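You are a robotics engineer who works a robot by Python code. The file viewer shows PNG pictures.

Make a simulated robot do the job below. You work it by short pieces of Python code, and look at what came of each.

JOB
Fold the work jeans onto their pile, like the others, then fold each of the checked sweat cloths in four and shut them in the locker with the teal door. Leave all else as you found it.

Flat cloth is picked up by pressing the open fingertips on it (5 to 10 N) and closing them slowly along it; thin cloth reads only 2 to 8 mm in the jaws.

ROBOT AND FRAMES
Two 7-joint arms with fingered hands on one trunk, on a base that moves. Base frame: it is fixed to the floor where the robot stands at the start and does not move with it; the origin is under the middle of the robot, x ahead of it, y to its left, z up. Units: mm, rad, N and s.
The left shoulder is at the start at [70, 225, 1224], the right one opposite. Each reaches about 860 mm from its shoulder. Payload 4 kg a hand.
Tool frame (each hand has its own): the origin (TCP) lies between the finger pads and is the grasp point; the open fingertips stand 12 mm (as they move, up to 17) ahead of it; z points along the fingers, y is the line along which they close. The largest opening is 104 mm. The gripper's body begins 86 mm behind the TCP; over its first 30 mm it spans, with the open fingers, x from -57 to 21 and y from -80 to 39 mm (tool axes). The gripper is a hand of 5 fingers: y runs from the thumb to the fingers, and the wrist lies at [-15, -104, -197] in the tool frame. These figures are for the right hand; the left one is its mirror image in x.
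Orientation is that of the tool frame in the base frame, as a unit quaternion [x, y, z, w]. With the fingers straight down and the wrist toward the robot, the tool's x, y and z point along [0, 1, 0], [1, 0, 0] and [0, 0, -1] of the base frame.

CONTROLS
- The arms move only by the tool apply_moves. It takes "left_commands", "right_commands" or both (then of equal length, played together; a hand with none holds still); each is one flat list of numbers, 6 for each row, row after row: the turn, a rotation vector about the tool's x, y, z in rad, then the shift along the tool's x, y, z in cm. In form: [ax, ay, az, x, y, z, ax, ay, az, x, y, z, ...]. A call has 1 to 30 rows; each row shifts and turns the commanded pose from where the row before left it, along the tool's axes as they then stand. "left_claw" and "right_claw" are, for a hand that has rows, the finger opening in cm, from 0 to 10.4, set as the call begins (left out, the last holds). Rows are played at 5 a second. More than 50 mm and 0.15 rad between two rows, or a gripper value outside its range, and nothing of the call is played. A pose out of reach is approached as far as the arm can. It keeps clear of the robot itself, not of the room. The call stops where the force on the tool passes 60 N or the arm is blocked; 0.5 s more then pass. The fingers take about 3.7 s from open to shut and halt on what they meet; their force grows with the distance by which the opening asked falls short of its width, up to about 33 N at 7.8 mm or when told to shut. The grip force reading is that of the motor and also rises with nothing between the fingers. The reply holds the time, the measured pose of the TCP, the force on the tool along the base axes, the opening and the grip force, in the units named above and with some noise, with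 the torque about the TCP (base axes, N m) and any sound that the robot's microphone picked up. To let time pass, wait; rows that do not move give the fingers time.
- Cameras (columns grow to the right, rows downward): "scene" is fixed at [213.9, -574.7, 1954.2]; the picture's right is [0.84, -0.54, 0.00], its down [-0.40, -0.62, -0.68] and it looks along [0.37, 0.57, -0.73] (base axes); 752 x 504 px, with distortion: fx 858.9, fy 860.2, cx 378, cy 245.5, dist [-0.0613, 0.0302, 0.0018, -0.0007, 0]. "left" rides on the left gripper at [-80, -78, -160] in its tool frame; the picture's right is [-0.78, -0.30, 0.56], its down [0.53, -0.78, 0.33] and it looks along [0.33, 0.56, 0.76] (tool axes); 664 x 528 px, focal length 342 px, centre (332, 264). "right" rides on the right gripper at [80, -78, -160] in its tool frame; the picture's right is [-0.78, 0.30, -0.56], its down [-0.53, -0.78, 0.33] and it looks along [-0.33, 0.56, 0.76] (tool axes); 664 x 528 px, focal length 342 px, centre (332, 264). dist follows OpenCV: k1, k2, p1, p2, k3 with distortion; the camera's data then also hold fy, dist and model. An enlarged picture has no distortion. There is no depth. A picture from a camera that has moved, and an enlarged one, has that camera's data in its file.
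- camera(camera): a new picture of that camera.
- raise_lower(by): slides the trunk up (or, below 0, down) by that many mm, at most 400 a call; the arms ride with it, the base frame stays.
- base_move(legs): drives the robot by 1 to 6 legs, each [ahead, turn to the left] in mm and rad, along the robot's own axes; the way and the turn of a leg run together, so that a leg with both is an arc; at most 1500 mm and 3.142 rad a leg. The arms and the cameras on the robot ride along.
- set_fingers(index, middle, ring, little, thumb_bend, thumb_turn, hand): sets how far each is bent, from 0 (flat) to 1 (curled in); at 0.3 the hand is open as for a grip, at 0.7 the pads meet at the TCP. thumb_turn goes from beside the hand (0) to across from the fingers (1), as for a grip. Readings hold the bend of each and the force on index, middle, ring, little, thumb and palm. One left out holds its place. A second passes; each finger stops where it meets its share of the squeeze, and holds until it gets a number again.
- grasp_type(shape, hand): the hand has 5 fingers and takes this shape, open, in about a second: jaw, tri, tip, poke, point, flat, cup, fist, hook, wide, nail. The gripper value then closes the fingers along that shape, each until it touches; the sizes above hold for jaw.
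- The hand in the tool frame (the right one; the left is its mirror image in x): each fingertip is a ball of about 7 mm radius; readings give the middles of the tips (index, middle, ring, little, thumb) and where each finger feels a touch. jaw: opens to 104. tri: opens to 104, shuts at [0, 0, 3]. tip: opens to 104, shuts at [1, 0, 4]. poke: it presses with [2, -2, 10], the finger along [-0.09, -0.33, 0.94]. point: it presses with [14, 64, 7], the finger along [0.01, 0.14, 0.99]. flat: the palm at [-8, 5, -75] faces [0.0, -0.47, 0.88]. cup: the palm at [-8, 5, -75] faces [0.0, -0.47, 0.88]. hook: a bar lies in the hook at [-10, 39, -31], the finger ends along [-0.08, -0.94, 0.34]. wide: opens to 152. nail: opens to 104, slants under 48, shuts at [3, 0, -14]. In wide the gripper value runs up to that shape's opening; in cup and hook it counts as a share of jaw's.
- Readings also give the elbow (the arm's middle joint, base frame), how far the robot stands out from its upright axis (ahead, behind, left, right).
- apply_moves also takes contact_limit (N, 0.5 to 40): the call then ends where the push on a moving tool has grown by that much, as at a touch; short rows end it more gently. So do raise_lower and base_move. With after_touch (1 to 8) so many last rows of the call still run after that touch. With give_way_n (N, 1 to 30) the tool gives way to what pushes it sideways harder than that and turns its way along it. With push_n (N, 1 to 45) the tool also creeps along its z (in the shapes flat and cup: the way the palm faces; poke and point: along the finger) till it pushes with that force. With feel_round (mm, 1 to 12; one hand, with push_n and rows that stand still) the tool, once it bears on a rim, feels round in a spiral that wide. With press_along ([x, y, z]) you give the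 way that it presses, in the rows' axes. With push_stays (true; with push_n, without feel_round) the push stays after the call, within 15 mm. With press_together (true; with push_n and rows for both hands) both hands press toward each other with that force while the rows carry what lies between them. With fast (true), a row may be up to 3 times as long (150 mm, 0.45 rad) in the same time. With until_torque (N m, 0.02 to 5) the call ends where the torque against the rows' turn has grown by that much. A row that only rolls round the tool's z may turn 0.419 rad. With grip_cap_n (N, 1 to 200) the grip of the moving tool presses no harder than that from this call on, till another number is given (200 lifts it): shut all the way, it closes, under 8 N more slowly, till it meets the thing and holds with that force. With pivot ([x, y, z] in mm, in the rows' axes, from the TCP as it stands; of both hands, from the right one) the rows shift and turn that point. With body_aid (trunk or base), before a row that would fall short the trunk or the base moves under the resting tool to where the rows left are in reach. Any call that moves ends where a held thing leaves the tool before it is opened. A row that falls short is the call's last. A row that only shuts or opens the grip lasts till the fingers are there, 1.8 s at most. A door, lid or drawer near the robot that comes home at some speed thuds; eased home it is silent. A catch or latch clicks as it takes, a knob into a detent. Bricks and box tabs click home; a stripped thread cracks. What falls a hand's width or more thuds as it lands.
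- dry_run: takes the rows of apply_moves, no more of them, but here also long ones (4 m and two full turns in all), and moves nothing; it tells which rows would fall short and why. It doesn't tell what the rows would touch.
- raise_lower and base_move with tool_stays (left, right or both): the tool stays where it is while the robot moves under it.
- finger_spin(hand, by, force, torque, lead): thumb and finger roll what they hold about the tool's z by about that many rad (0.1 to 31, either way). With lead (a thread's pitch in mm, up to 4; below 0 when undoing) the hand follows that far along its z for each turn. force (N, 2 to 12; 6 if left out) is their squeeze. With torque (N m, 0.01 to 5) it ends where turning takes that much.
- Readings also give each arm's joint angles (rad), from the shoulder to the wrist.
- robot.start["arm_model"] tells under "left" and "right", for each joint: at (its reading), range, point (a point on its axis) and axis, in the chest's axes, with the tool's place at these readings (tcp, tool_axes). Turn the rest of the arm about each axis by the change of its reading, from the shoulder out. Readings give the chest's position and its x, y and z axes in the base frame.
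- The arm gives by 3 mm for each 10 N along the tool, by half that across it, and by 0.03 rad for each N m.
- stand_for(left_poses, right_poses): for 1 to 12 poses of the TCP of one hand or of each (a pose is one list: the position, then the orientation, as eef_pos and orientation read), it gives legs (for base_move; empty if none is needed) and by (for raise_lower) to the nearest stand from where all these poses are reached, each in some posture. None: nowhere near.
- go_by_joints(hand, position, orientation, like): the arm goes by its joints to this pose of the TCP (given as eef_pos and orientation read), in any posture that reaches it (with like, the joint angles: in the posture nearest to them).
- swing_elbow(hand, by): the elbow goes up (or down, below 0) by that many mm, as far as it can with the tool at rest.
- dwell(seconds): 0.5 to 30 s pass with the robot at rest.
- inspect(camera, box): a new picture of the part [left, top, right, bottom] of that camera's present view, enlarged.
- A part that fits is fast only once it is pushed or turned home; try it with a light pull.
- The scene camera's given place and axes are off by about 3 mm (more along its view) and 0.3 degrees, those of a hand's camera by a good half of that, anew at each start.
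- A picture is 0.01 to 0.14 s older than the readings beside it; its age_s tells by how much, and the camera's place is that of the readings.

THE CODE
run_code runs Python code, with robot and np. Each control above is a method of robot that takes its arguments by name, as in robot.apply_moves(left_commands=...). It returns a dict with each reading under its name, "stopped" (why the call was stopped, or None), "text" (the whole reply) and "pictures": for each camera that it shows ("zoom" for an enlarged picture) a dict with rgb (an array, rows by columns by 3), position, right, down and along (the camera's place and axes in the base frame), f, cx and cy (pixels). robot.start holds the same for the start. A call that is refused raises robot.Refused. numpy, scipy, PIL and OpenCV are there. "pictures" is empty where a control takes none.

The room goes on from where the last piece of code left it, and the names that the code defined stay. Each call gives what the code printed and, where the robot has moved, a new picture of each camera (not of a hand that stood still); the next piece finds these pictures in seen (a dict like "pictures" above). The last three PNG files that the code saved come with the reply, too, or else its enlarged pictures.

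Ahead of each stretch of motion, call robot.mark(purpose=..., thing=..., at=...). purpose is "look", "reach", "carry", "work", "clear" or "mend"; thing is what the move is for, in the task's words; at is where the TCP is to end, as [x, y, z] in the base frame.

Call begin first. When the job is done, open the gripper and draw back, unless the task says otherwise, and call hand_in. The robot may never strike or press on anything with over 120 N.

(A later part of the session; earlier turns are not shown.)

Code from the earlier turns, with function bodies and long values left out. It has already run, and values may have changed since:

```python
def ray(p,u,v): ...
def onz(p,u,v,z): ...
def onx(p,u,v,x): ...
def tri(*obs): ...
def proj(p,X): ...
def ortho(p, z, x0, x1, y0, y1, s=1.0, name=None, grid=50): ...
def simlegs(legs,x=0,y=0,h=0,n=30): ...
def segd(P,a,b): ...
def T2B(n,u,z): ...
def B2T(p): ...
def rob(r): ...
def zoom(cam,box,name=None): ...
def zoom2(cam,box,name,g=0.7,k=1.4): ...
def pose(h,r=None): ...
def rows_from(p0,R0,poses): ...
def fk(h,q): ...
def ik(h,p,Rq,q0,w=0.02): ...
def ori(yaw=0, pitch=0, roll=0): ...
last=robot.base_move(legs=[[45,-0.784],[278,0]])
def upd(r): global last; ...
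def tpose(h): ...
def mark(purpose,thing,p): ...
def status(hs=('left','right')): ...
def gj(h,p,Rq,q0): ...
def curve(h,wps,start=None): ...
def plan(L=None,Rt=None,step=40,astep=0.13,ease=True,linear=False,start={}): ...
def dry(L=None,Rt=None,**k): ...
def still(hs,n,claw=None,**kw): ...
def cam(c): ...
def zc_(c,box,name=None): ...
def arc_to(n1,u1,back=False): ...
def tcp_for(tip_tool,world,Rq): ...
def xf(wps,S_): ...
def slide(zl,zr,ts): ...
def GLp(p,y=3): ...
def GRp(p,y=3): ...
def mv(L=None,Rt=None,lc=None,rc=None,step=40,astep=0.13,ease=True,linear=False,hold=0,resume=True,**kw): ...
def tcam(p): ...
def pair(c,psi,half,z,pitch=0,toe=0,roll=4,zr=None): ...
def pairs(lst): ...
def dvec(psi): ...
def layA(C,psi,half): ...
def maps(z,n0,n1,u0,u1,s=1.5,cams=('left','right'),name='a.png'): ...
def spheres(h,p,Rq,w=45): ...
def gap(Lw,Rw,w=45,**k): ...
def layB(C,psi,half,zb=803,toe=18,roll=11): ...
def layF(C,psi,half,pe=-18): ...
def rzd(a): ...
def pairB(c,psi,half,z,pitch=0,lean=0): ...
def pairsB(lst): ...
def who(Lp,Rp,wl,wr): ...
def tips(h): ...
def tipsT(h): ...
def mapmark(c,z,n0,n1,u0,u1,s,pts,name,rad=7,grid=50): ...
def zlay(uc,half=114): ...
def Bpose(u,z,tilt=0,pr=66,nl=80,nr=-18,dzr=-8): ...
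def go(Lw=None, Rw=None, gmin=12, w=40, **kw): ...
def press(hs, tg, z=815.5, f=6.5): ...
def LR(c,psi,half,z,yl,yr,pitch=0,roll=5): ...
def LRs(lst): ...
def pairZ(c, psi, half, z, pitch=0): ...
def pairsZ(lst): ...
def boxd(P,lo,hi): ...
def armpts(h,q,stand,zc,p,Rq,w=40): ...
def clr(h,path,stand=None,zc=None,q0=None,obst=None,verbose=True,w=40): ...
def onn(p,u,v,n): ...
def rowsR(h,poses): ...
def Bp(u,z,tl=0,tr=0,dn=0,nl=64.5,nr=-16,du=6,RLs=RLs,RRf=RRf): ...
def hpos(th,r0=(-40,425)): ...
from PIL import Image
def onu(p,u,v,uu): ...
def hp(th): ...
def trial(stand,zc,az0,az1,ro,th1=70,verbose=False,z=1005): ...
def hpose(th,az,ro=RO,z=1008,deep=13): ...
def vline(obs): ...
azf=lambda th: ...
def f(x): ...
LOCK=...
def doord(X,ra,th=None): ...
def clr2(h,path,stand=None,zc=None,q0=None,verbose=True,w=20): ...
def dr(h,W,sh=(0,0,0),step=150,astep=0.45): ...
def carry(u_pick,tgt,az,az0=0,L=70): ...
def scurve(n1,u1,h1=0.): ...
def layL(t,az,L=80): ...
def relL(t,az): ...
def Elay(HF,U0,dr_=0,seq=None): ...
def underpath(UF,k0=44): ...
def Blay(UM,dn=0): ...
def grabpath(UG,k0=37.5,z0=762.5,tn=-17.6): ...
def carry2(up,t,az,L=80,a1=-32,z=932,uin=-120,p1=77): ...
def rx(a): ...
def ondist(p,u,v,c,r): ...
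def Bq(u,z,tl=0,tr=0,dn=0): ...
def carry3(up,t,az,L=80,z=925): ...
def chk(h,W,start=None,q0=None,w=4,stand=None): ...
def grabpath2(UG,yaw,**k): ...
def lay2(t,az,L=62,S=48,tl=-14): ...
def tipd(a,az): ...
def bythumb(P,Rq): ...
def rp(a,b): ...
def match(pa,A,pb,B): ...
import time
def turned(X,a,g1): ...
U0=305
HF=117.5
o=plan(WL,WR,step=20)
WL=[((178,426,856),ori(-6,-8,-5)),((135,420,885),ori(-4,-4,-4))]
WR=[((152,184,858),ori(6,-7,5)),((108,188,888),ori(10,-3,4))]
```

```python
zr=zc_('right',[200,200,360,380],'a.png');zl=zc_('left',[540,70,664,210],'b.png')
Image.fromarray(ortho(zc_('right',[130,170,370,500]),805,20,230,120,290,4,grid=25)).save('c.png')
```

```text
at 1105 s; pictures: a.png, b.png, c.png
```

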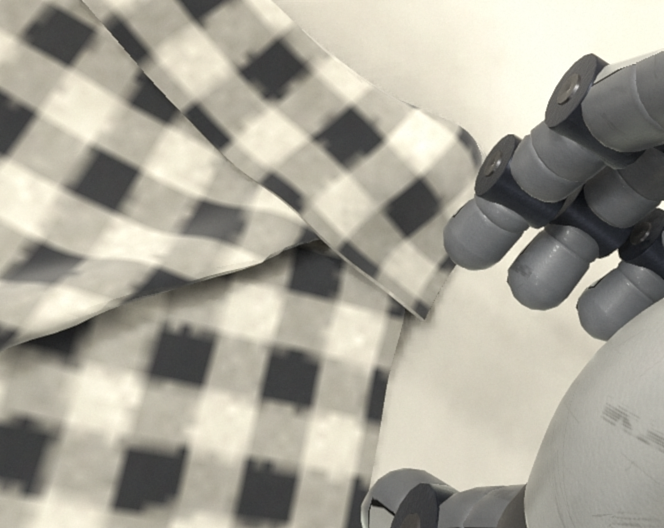

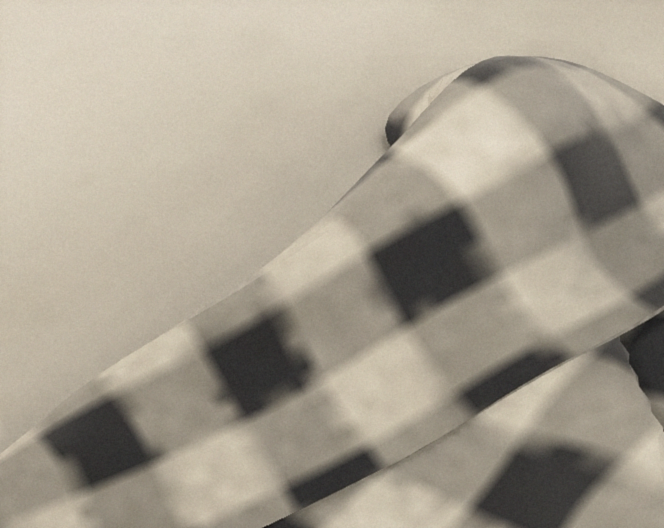

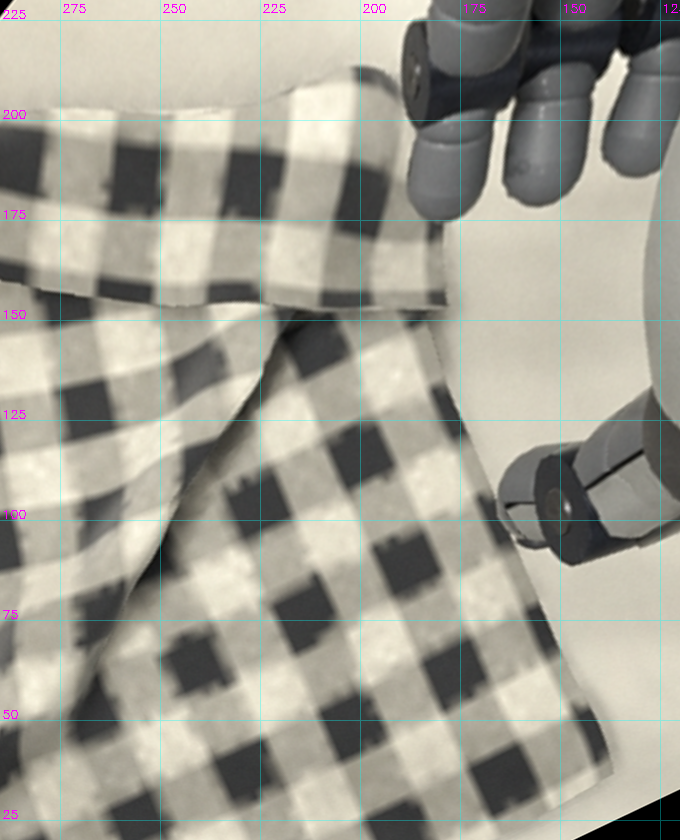

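```python
p,q_=tpose('right');X,ra,el=armpts('right',np.array(last['right_joint angles']),rob(last),last['chest position'][2],p,q_,42)
dd=np.min([boxd(X,*b)-ra for b in (LOCK[0],LOCK[2],LOCK[3],LOCK[4])],0);i=np.argsort(dd)[:4];print(X[i].round(),ra[i],dd[i].round())
q,out=clr2('right',[((140,195,850),ori(10,3,4)),((148,198,813),ori(10,4,4)),((105,190,813),ori(10,1,4))],w=20)
```

```text
[[ -67.   17. 1107.]
 [ -38.   60. 1101.]
 [ -95.  -26. 1114.]
 [ -10.  103. 1095.]] [53.         51.33333333 54.66666667 49.66666667] [39. 45. 59. 74.]
[140 195 850] 0.0 0.0 [ 1.48  0.64 -1.71  1.64  0.9  -0.92  1.11] elb [-146. -101. 1100.] wall 32 floor 175 door 245 table 34
[148 198 813] 0.0 0.0 [ 1.41  0.61 -1.73  1.58  0.81 -0.85  1.15] elb [-143.  -92. 1079.] wall 32 floor 169 door 254 table -3
[105 190 813] 0.0 0.0 [ 1.42  0.69 -1.74  1.73  0.81 -0.93  1.19] elb [-156. -112. 1083.] wall 47 floor 161 door 230 table -2
at 1105 s; pictures: none, as the robot has not moved
```

```python
Image.fromarray(ortho(zc_('left',[330,240,600,528]),804,0,220,350,460,4,grid=25)).save('b.png')
PLb=(80,398.5);RLb=ori(2,0,-4);RRb=ori(10,4,4);PRb=(148,198.5)
mark('reach','black sweat cloth',(*PRb,813))
r=go([((100,408,862),ori(0,-1,-4)),((*PLb,834),RLb)],[((135,195,866),ori(10,2,4)),((*PRb,838),RRb)],rc=20,step=16,w=42);status()
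print(tipsT('right').round())
maps(804,0,220,130,460,s=2.1)
```

```text
t 1106.3 stopped None rob [-4.89821e+02  3.07003e+02 -1.00000e-03] zc 1126.3
  left [ 80.1 398.  834.1] y [ 1.    0.03 -0.  ] z [-0.   -0.07 -1.  ] F [ 2.4 -1.3  1.5] w 42.7 gf 0.0 [0.0, 0.1, 0.0, 0.1, 0.0, 0.0] q [ 1.22  0.63 -1.43  1.85  0.68 -1.32  1.33] elb [-154.  706. 1032.]
  right [147.7 199.4 838.1] y [0.98 0.17 0.07] z [ 0.05  0.08 -1.  ] F [-1.9  0.2 -1.8] w 20.4 gf 0.0 [0.1, 0.1, 0.0, 0.0, 0.0, 0.0] q [ 1.45  0.62 -1.71  1.61  0.86 -0.9   1.12] elb [-142.  -96. 1090.]
[[164. 208. 836.]
 [167. 192. 834.]
 [170. 176. 838.]
 [175. 160. 848.]
 [131. 197. 834.]]
at 1106 s; pictures: scene, right, left, b.png, a.png
```

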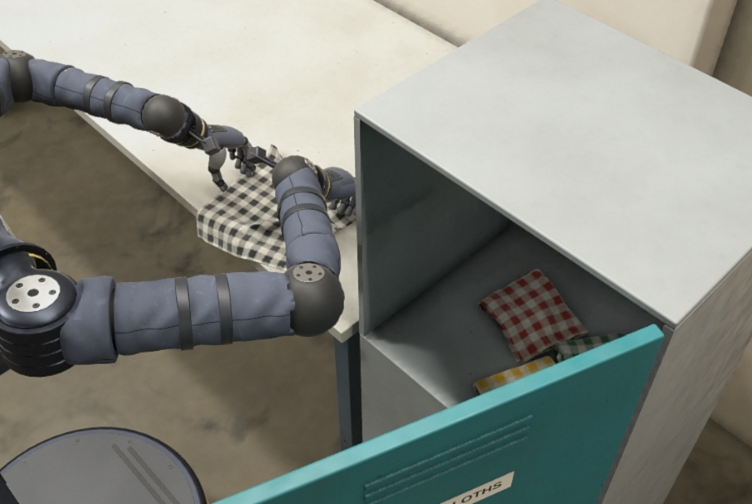

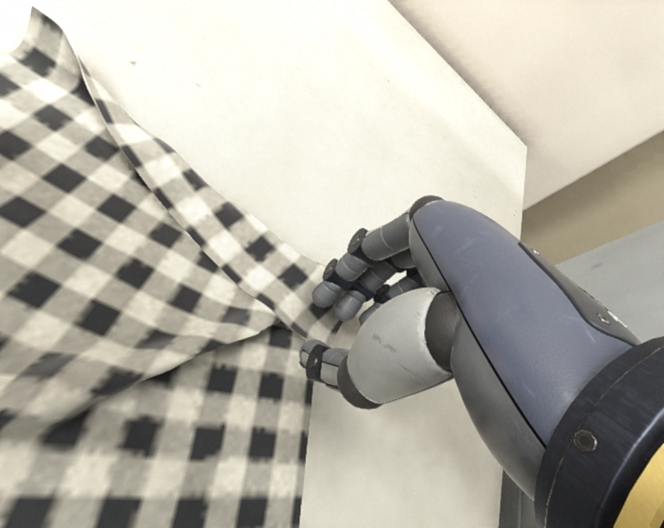

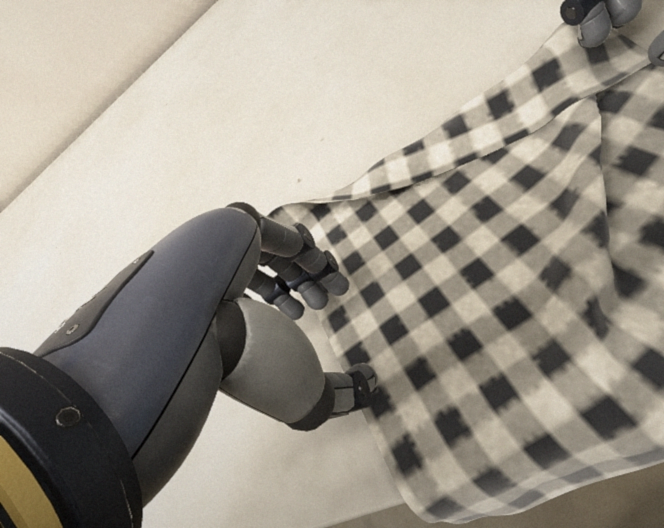

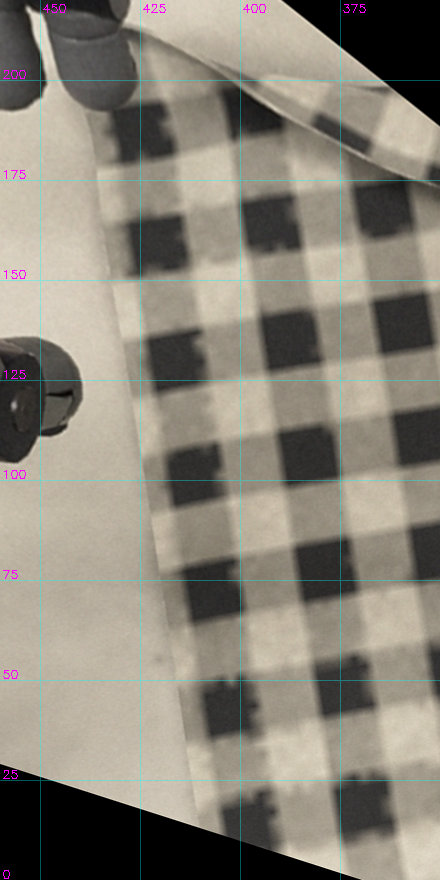

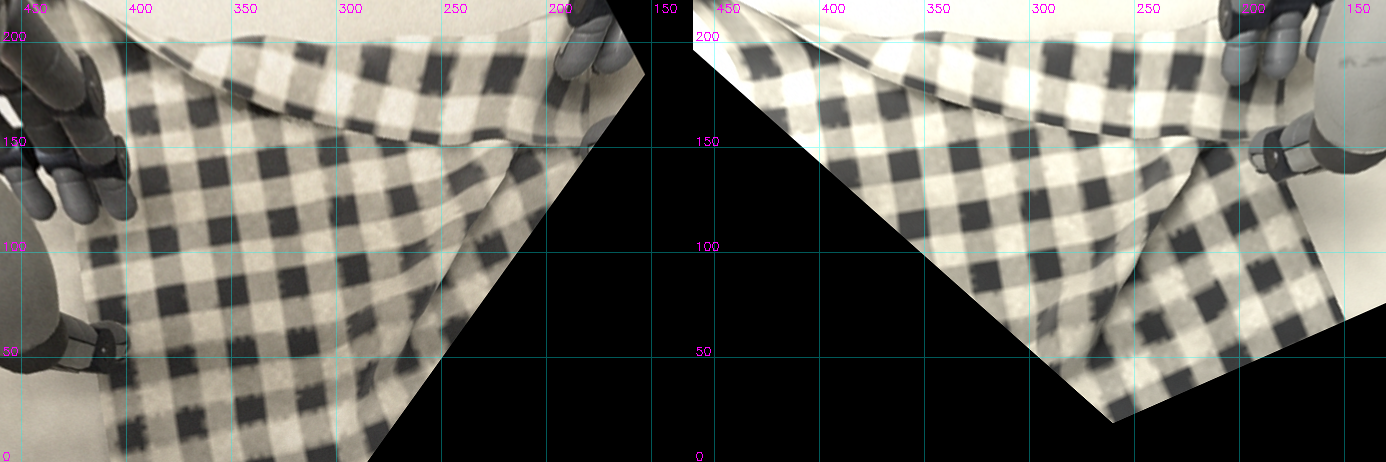

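```python
PLb=(82,398.5);RRb=ori(10,7,0)
r=mv([((*PLb,813.5),RLb)],[((*PRb,815.5),RRb)],step=12)
r=still(['left'],3,push_n=6.5)
r=still(['left'],9,claw=0,push_n=6.5)
r=still(['right'],3,push_n=5);status();print(tipsT('right').round(1))
zr=zc_('right',[230,230,400,420],'a.png')
```

```text
t 1113.1 stopped None rob [-4.89821e+02  3.07003e+02 -1.00000e-03] zc 1126.4
  left [ 82.  398.6 812.4] y [1.   0.03 0.01] z [ 0.01 -0.07 -1.  ] F [1.6 0.3 6.5] w 0.0 gf 33.0 [0.1, 0.0, 0.0, 0.0, 0.0, 0.0] q [ 1.18  0.62 -1.44  1.82  0.62 -1.29  1.34] elb [-157.  704. 1021.]
  right [148.  198.8 814.6] y [0.98 0.17 0.12] z [ 0.12  0.02 -0.99] F [-3.4 -0.4  5.9] w 20.8 gf 0.1 [0.0, 0.1, 0.1, 0.0, 0.0, 0.1] q [ 1.4   0.59 -1.72  1.62  0.68 -0.92  1.21] elb [-140.  -89. 1074.]
[[164.6 207.6 813. ]
 [167.4 190.8 812.4]
 [170.  175.5 816.9]
 [174.2 159.6 828.9]
 [132.2 195.2 810.2]]
at 1113 s; pictures: scene, right, left, a.png
```

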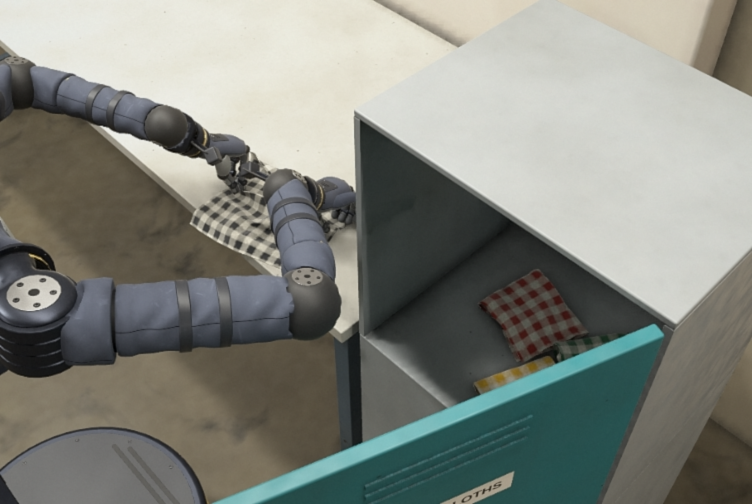

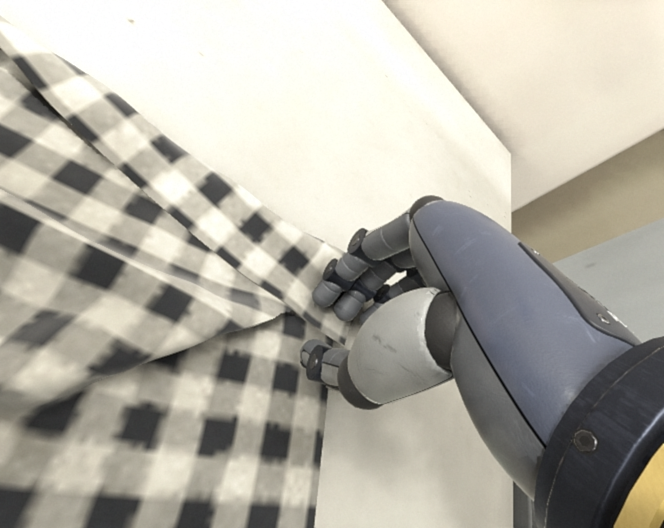

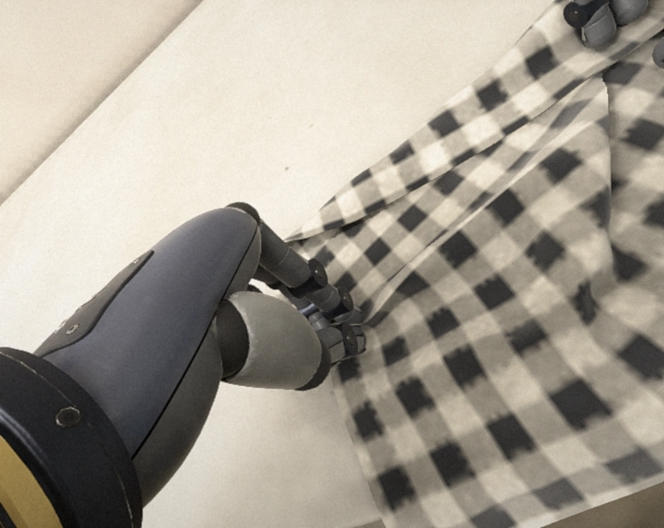

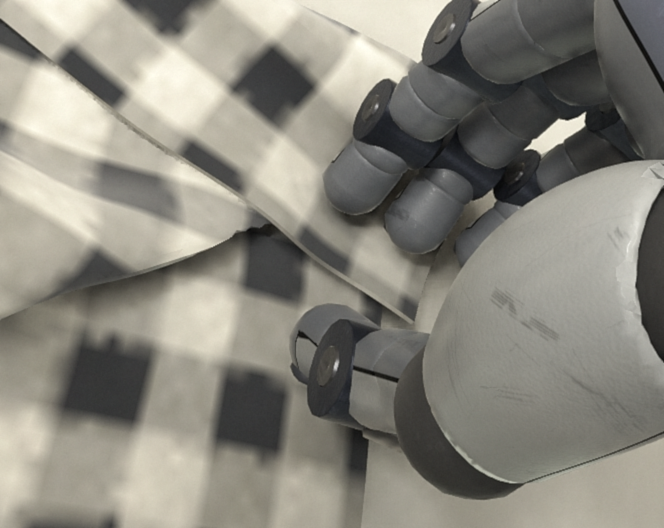

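```python
p0,q0=tpose('right');dv=np.array([np.cos(np.radians(10)),np.sin(np.radians(10)),0])
PS=[]
for i in range(16):
    k=min(57,17.5+2.8*(i+1.5));PS.append((p0-(k-17.5)*dv,ori(10,np.degrees(np.arcsin(2.15/k)),0)))
mark('work','black sweat cloth',tuple(PS[-1][0]))
r=upd(robot.apply_moves(right_commands=rowsR('right',PS),right_claw=10.0,push_n=5))
status();print(tipsT('right').round(1))
maps(804,-20,230,110,330,s=2.8)
```

```text
t 1116.6 stopped None rob [-4.89821e+02  3.07003e+02 -1.00000e-03] zc 1126.3
  left [ 82.  398.6 812.4] y [1.   0.03 0.01] z [ 0.01 -0.07 -1.  ] F [0.5 0.3 6.6] w 0.0 gf 33.4 [0.0, 0.0, 0.0, 0.1, 0.1, 0.0] q [ 1.18  0.62 -1.44  1.82  0.63 -1.29  1.34] elb [-157.  704. 1021.]
  right [109.6 192.5 811.9] y [0.98 0.17 0.04] z [ 0.04  0.01 -1.  ] F [1.2 1.  3.5] w 94.2 gf 0.0 [0.0, 0.1, 0.1, 0.1, 0.0, 0.1] q [ 1.4   0.64 -1.72  1.73  0.75 -1.    1.2 ] elb [-148. -104. 1078.]
[[165.  208.6 811.1]
 [167.5 191.3 809.7]
 [171.5 174.7 813.6]
 [170.7 159.  831.4]
 [ 52.4 182.2 807.5]]
at 1117 s; pictures: scene, right, a.png
```

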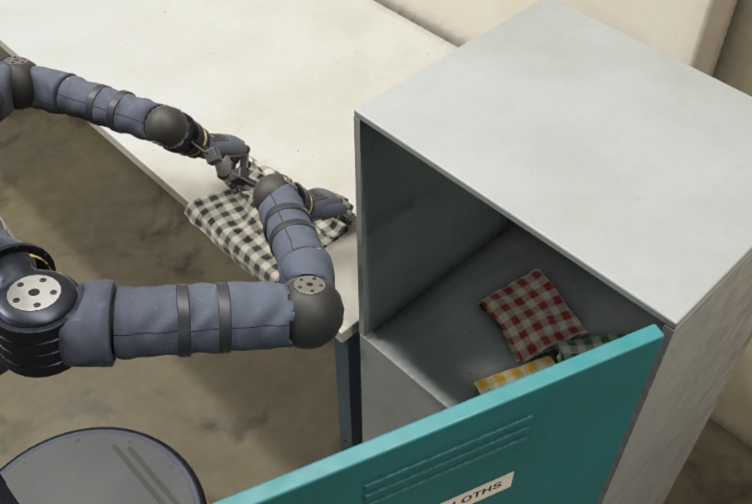

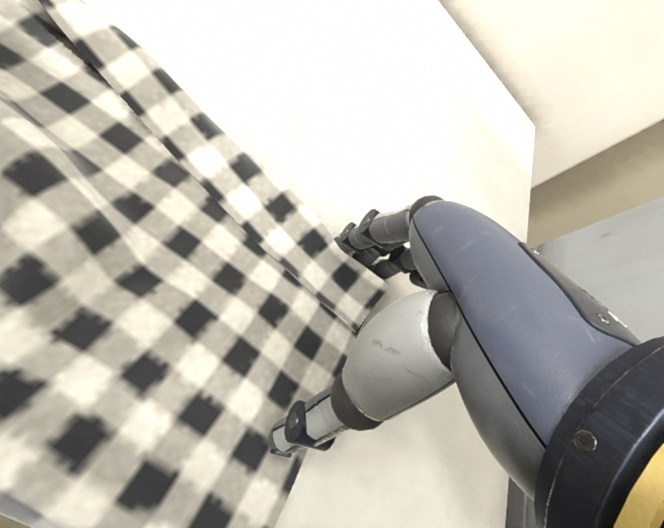

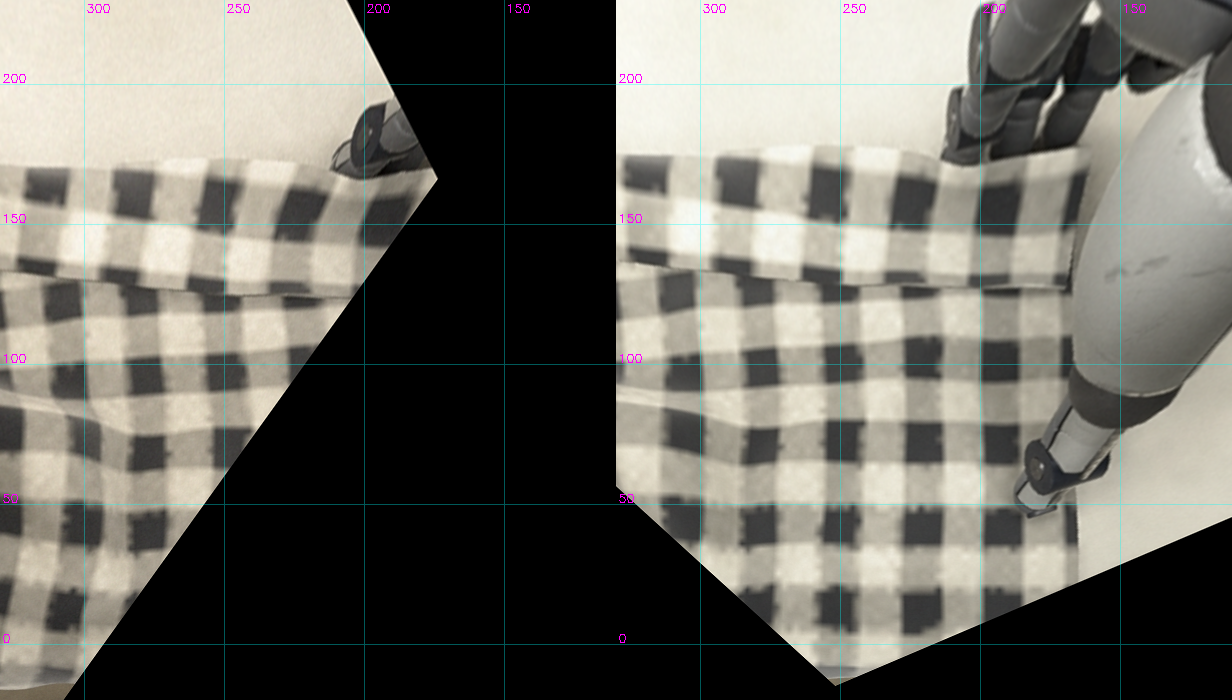

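```python
PRb=(80,188);RRb=ori(7,0,4)
mark('reach','black sweat cloth',(*PRb,813.5))
r=go(None,[((110,192,838),ori(10,2,1))],step=14,w=94)
r=go(None,[((98,190,843),ori(9,1,2)),((*PRb,834),RRb)],rc=42,step=5,w=60)
status(['right'])
r=press(['right'],{'right':(PRb,RRb)},z=813.5,f=6.5);status(['right']);print(tipsT('right').round(1))
maps(804,0,190,130,300,s=3.2,cams=('right',))
```

```text
t 1120.6 stopped None rob [-4.89821e+02  3.07003e+02 -1.00000e-03] zc 1126.3
  right [ 80.  187.9 834.3] y [0.99 0.12 0.01] z [-0.    0.07 -1.  ] F [-0.8  1.4 -1.7] w 41.4 gf 0.0 [0.0, 0.1, 0.0, 0.0, 0.0, 0.0] q [ 1.41  0.72 -1.67  1.86  0.8  -1.07  1.26] elb [-163. -124. 1083.]
t 1122.3 stopped None rob [-4.89821e+02  3.07003e+02 -1.00000e-03] zc 1126.0
  right [ 80.8 188.3 813. ] y [ 0.99  0.13 -0.  ] z [-0.01  0.07 -1.  ] F [-0.5  0.3  5.4] w 41.8 gf 0.0 [0.1, 0.0, 0.0, 0.1, 0.0, 0.1] q [ 1.39  0.71 -1.7   1.83  0.77 -1.02  1.27] elb [-162. -121. 1076.]
[[108.3 197.9 809.7]
 [109.3 181.1 808.4]
 [113.1 165.1 810.5]
 [117.4 148.8 821.6]
 [ 52.7 185.4 809.8]]
at 1122 s; pictures: scene, right, a.png
```

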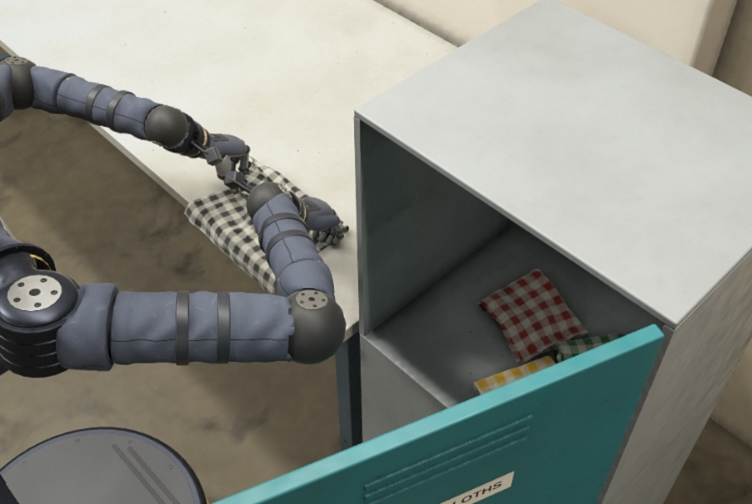

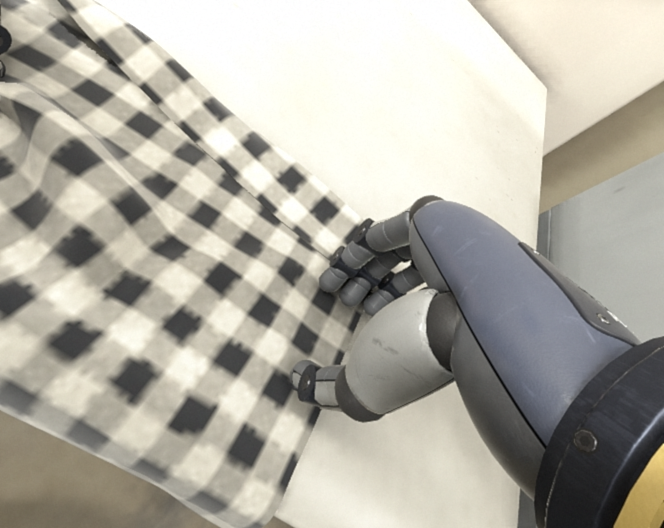

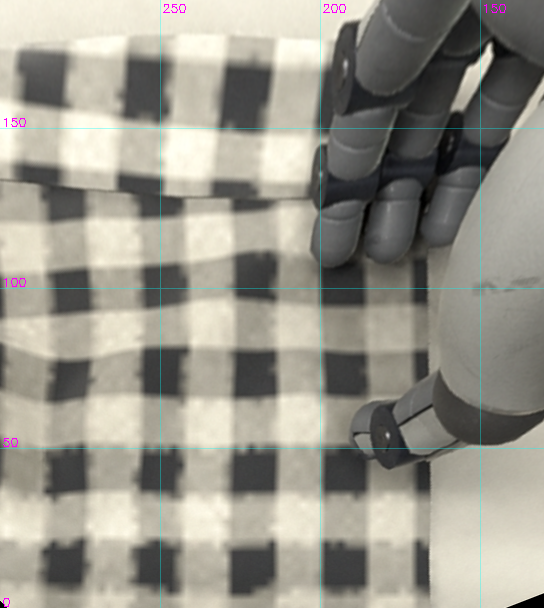

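```python
r=still(['right'],9,claw=0,push_n=6.5);status(['right'])
U0=301
mark('work','black sweat cloth',(60,U0-110,872))
r=go([((76,402,840),ori(0,-2,-4)),((62,U0+109,872),ori(-4,-4,-4))],[((76,189,840),ori(7,-2,4)),((62,U0-109,872),ori(7,-4,4))],step=15,w=2)
status()
```

```text
t 1126.4 stopped None rob [-4.89821e+02  3.07003e+02 -1.00000e-03] zc 1126.0
  right [ 80.1 189.  811.8] y [ 0.99  0.13 -0.01] z [-0.01  0.07 -1.  ] F [0.  1.2 3.7] w 0.0 gf 33.3 [0.0, 0.1, 0.1, 0.0, 0.1, 0.1] q [ 1.39  0.71 -1.7   1.83  0.78 -1.02  1.26] elb [-161. -121. 1075.]
t 1129.0 stopped None rob [-4.89821e+02  3.07003e+02 -1.00000e-03] zc 1126.0
  left [ 62.4 410.8 869.5] y [ 1.   -0.06 -0.08] z [-0.08 -0.06 -0.99] F [ 2.4 -0.1  0.3] w 0.0 gf 33.1 [0.0, 0.1, 0.0, 0.0, 0.0, 0.0] q [ 1.27  0.69 -1.36  1.9   0.86 -1.36  1.18] elb [-160.  724. 1050.]
  right [ 62.1 191.3 868.4] y [ 0.99  0.12 -0.06] z [-0.07  0.06 -1.  ] F [-1.1  1.6 -2.3] w 0.0 gf 3.3 [0.0, 0.0, 0.1, 0.1, 0.0, 0.0] q [ 1.48  0.73 -1.64  1.91  0.96 -1.17  1.22] elb [-161. -126. 1103.]
at 1129 s; pictures: scene, right, left
```

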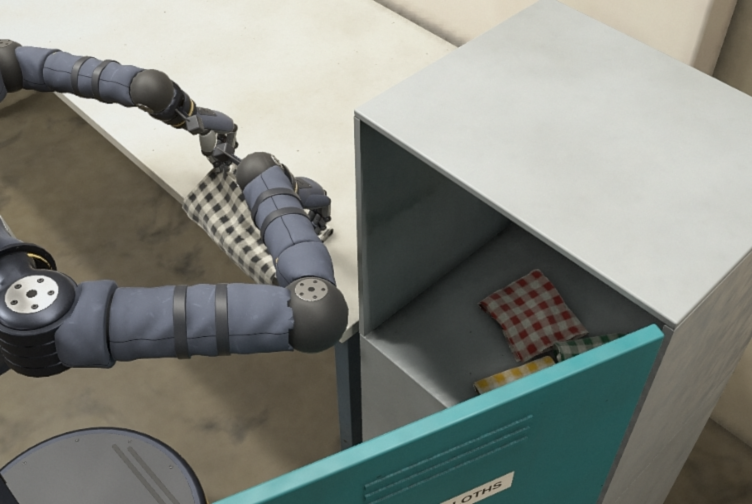

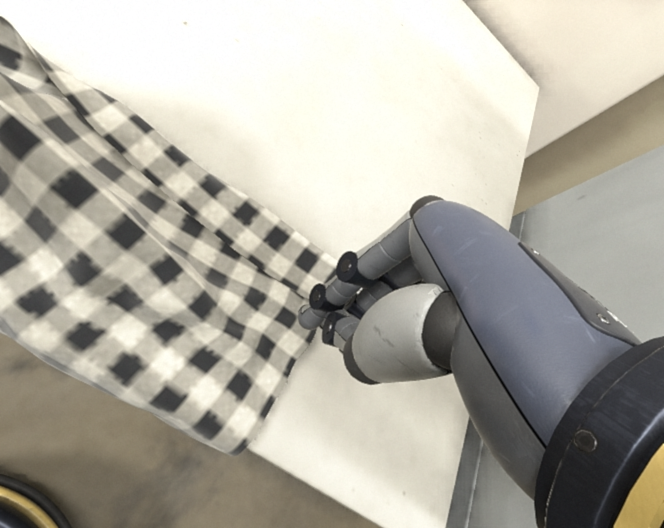

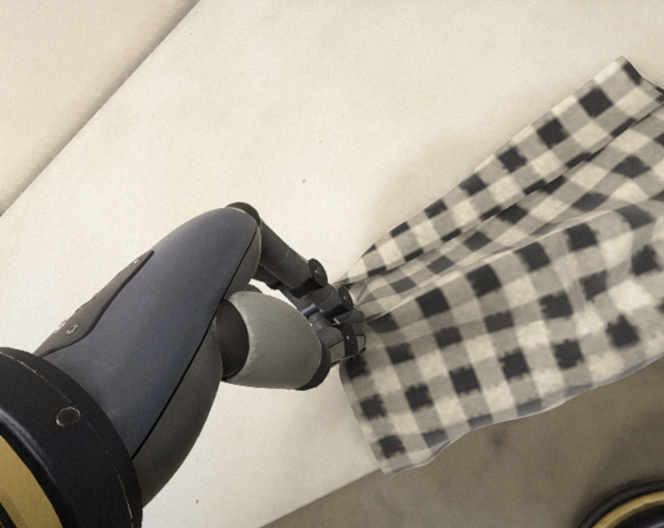

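```python
maps(804,-20,200,130,330,s=3.0)
```

```text
at 1129 s; pictures: a.png
```

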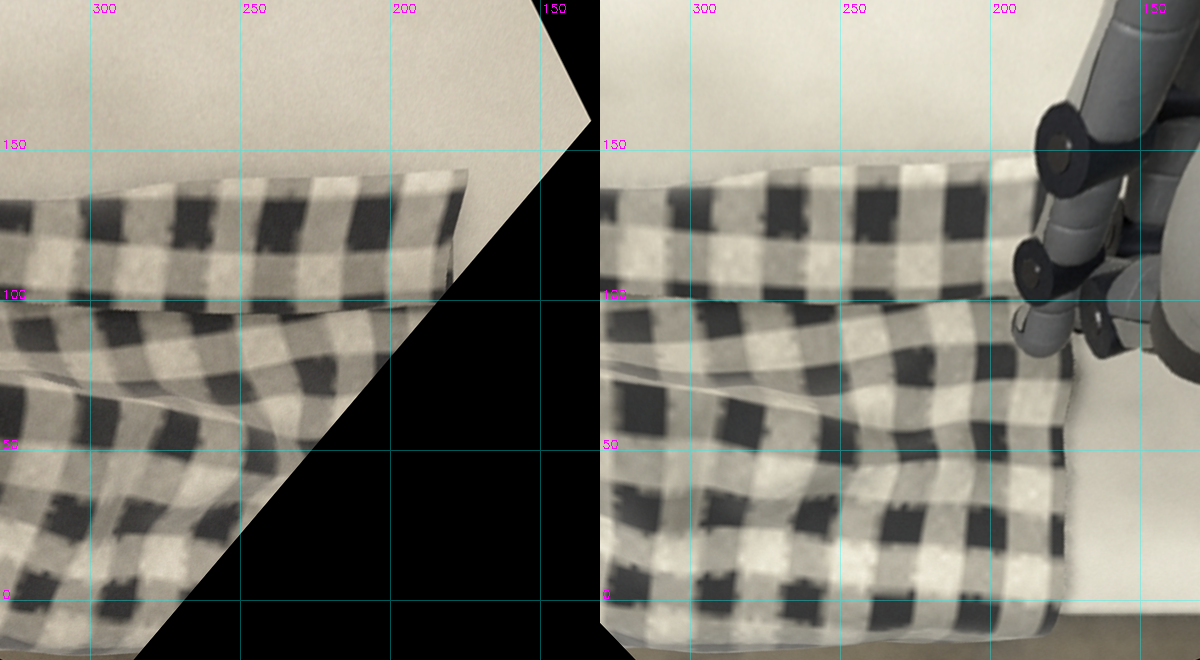

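```python
PRb=(59,197);RRb=ori(4,0,3)
mark('mend','black sweat cloth',(*PRb,813.5))
r=still(['right'],4,claw=46)
r=go([((62,406,858),ori(-4,-4,-4))],[((*PRb,834),RRb)],step=10,w=46)
r=press(['right'],{'right':(PRb,RRb)},z=813.5,f=8);status(['right']);print(tipsT('right').round(1))
maps(804,-10,150,140,300,s=3.4,cams=('right',))
```

```text
t 1134.1 stopped None rob [-4.89821e+02  3.07003e+02 -1.00000e-03] zc 1126.5
  right [ 59.8 197.  812.6] y [1.   0.07 0.01] z [ 0.    0.05 -1.  ] F [-1.7 -0.4  8.5] w 47.0 gf 0.0 [0.0, 0.0, 0.0, 0.0, 0.1, 0.0] q [ 1.37  0.69 -1.7   1.91  0.69 -1.15  1.4 ] elb [-159. -116. 1070.]
[[ 88.8 205.3 809. ]
 [ 89.9 188.6 809.4]
 [ 92.8 170.3 811.4]
 [ 95.8 156.  823.2]
 [ 29.2 194.7 809.6]]
at 1134 s; pictures: scene, right, left, a.png
```

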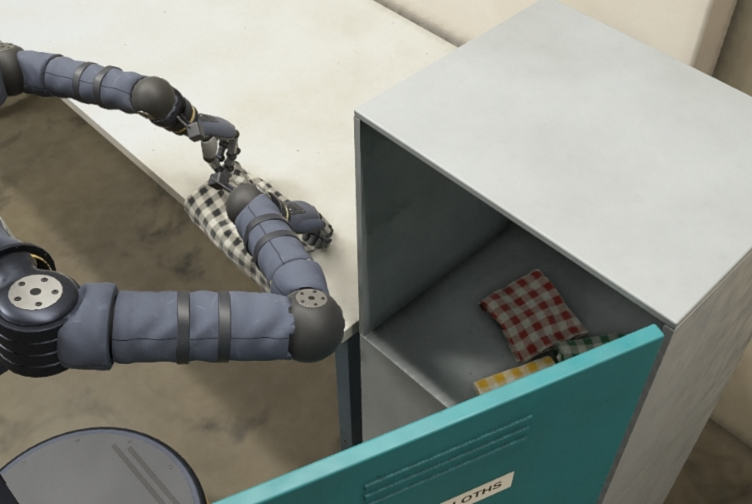

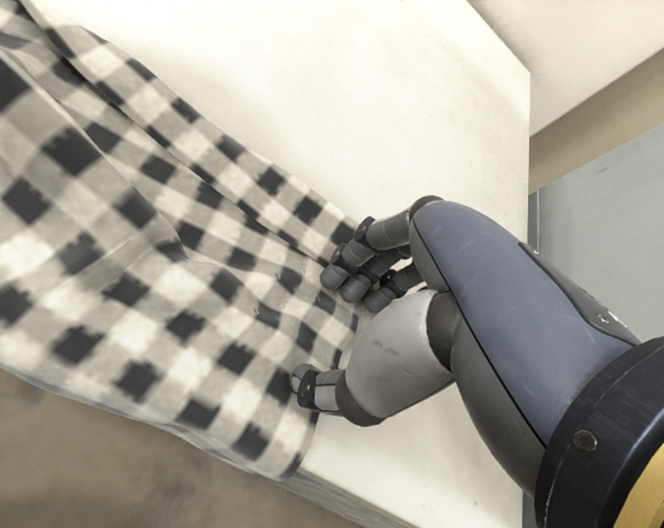

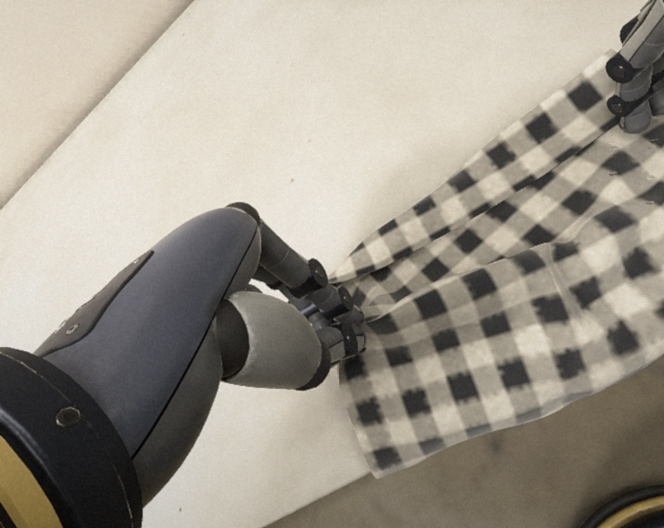

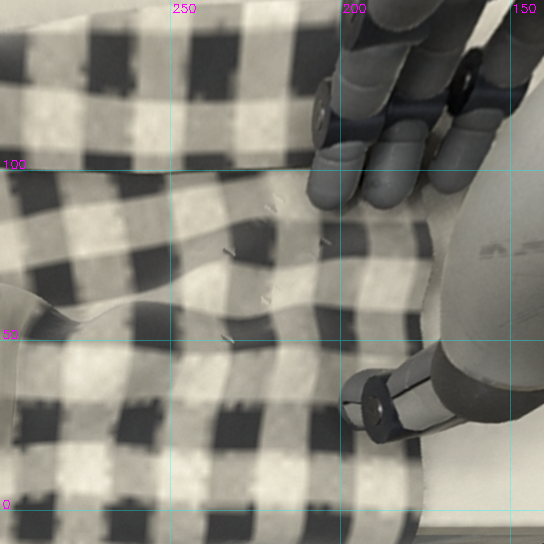

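```python
r=still(['right'],10,claw=0,push_n=8);status(['right']);print(np.array(last['right_fingertips']).round(1))
zr=zc_('right',[220,240,400,400],'a.png')
```

```text
t 1138.7 stopped None rob [-4.89821e+02  3.07003e+02 -1.00000e-03] zc 1126.4
  right [ 59.7 197.2 813.4] y [1.   0.07 0.01] z [ 0.    0.05 -1.  ] F [-1.2  0.   8. ] w 0.0 gf 32.4 [0.1, 0.0, 0.1, 0.1, 0.1, 0.1] q [ 1.37  0.69 -1.7   1.91  0.69 -1.15  1.4 ] elb [-159. -116. 1070.]
[[  5.6   4.    3.6]
 [ -6.5   5.7   3.5]
 [-28.7  -0.7  -0.3]
 [-42.8   1.1 -12.6]
 [  2.  -10.2   3.7]]
at 1139 s; pictures: scene, right, a.png
```

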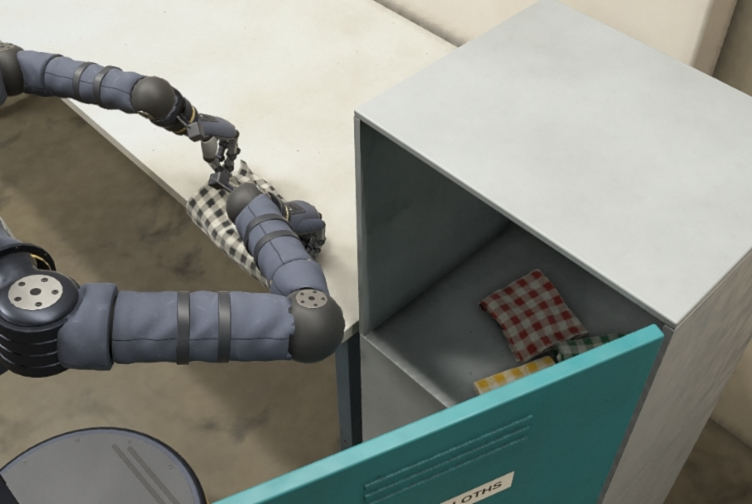

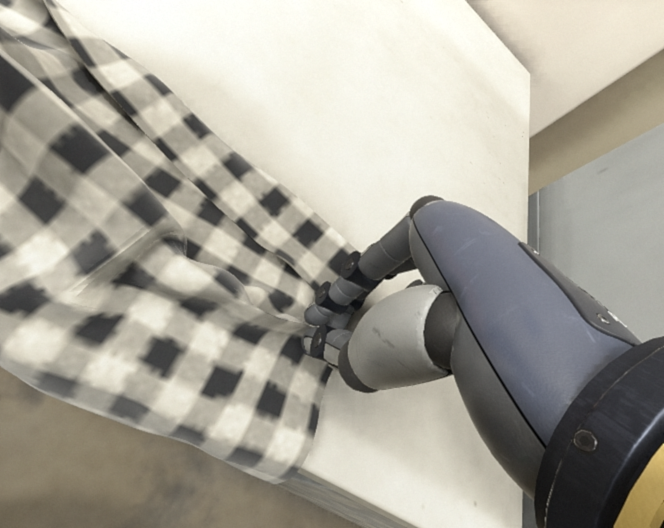

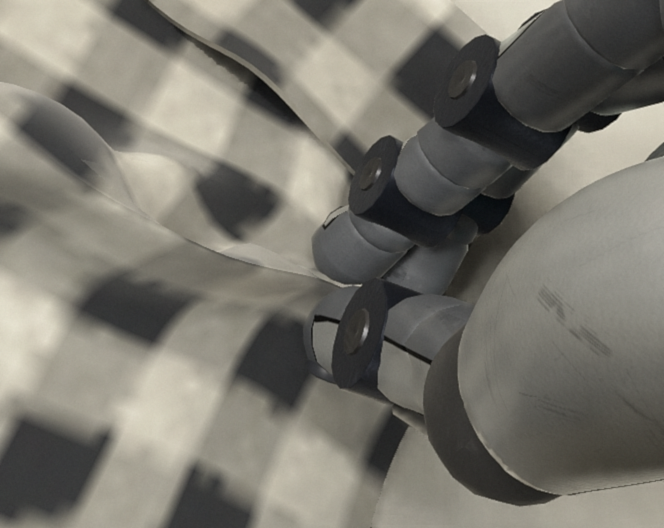

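```python
r=go(None,[((59,197,828),RRb),((58,192,858),ori(6,-3,4))],step=9,w=2);status()
```

```text
t 1140.5 stopped None rob [-4.89821e+02  3.07003e+02 -1.00000e-03] zc 1126.4
  left [ 62.1 405.3 858.2] y [ 1.   -0.07 -0.07] z [-0.07 -0.07 -0.99] F [-0.7 -0.5  1.3] w 0.0 gf 32.3 [0.0, 0.0, 0.1, 0.1, 0.0, 0.0] q [ 1.24  0.68 -1.37  1.9   0.83 -1.34  1.19] elb [-160.  721. 1044.]
  right [ 58.1 192.2 852.8] y [ 0.99  0.1  -0.05] z [-0.06  0.07 -1.  ] F [-1.4  1.7 -1.7] w 0.0 gf 33.5 [0.0, 0.1, 0.1, 0.0, 0.1, 0.0] q [ 1.44  0.73 -1.64  1.92  0.89 -1.16  1.26] elb [-163. -125. 1092.]
at 1141 s; pictures: scene, right
```

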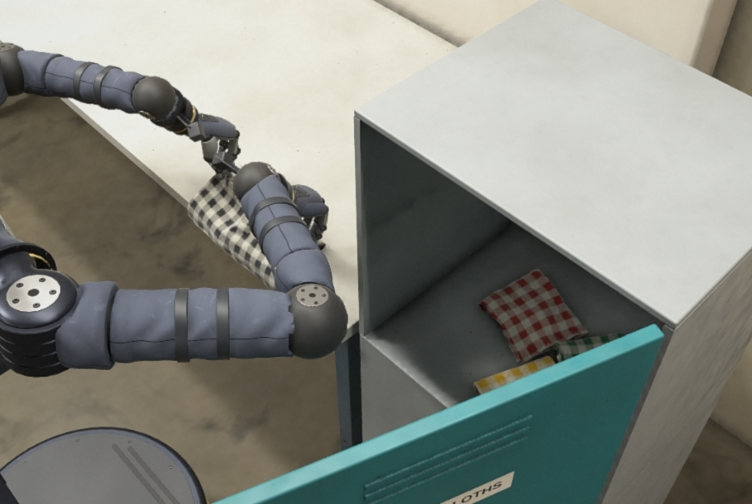

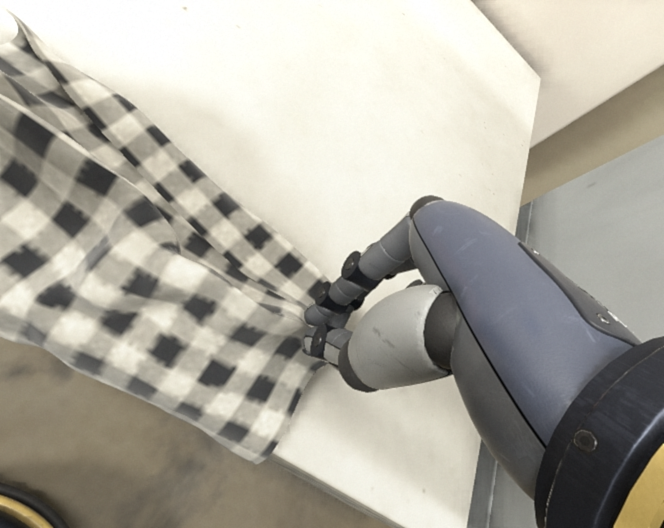

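```python
U0=302;HF=111
Lw,Rw=Elay(HF,U0)
mark('work','black sweat cloth',(-55,U0-HF,962))
r=go([((35,U0+HF-2,930),ori(-6,-6,-4)),((-8,U0+HF,975),ori(-7,-8,-4)),Lw[0]],[((35,U0-HF+1,930),ori(7,-6,4)),((-8,U0-HF,975),ori(7,-8,4)),Rw[0]],step=18,w=2)
time.sleep(0.8);status()
z=zc_('scene',[120,120,320,320],'a.png')
```

```text
t 1143.5 stopped None rob [-4.89821e+02  3.07003e+02 -1.00000e-03] zc 1126.0
  left [-54.9 413.3 960.2] y [ 0.98 -0.12 -0.18] z [-0.18 -0.04 -0.98] F [-0.8 -1.   0.8] w 0.0 gf 33.0 [0.0, 0.0, 0.0, 0.0, 0.0, 0.0] q [ 1.42  0.77 -1.23  2.25  1.18 -1.65  1.3 ] elb [-169.  746. 1094.]
  right [-54.9 190.6 960.4] y [ 0.98  0.12 -0.18] z [-0.19  0.04 -0.98] F [ 0.2  1.9 -0.5] w 0.0 gf 33.0 [0.1, 0.0, 0.0, 0.0, 0.1, 0.1] q [ 1.67  0.82 -1.52  2.25  1.27 -1.45  1.35] elb [-182. -149. 1151.]
at 1144 s; pictures: scene, right, left, a.png
```

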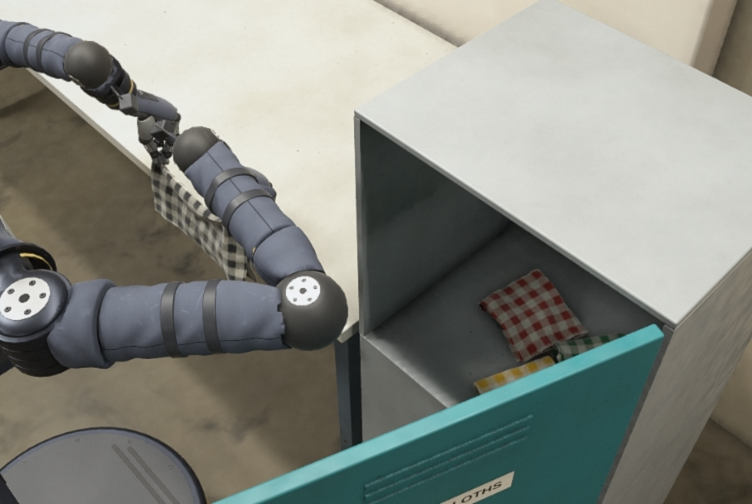

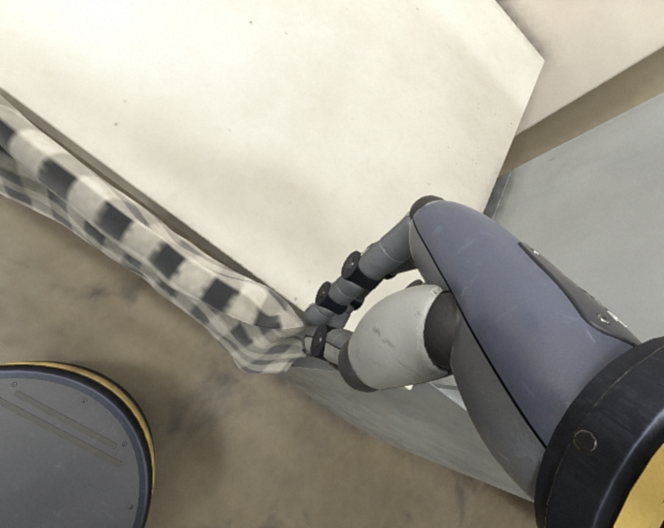

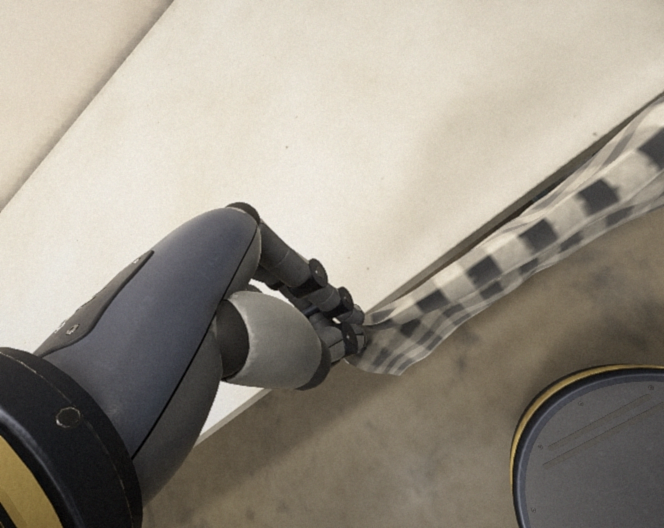

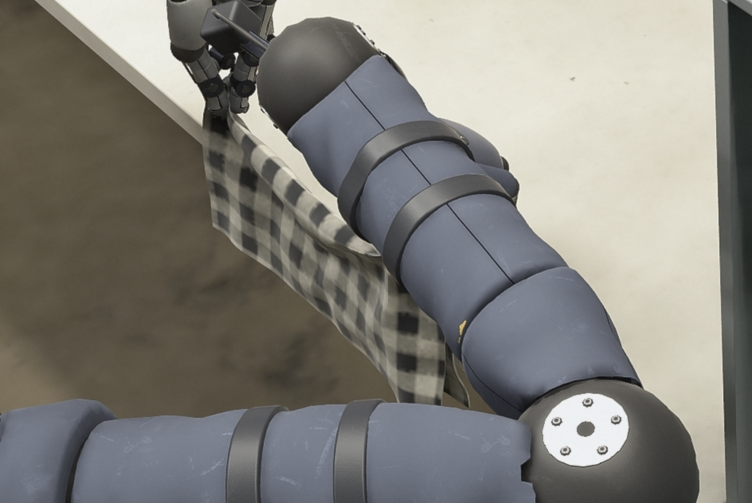

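```python
z1=zc_('left',[320,80,664,400],'a.png');z2=zc_('right',[0,80,340,400],'b.png');z3=zc_('scene',[190,210,280,290],'c.png')
```

```text
at 1144 s; pictures: a.png, b.png, c.png
```

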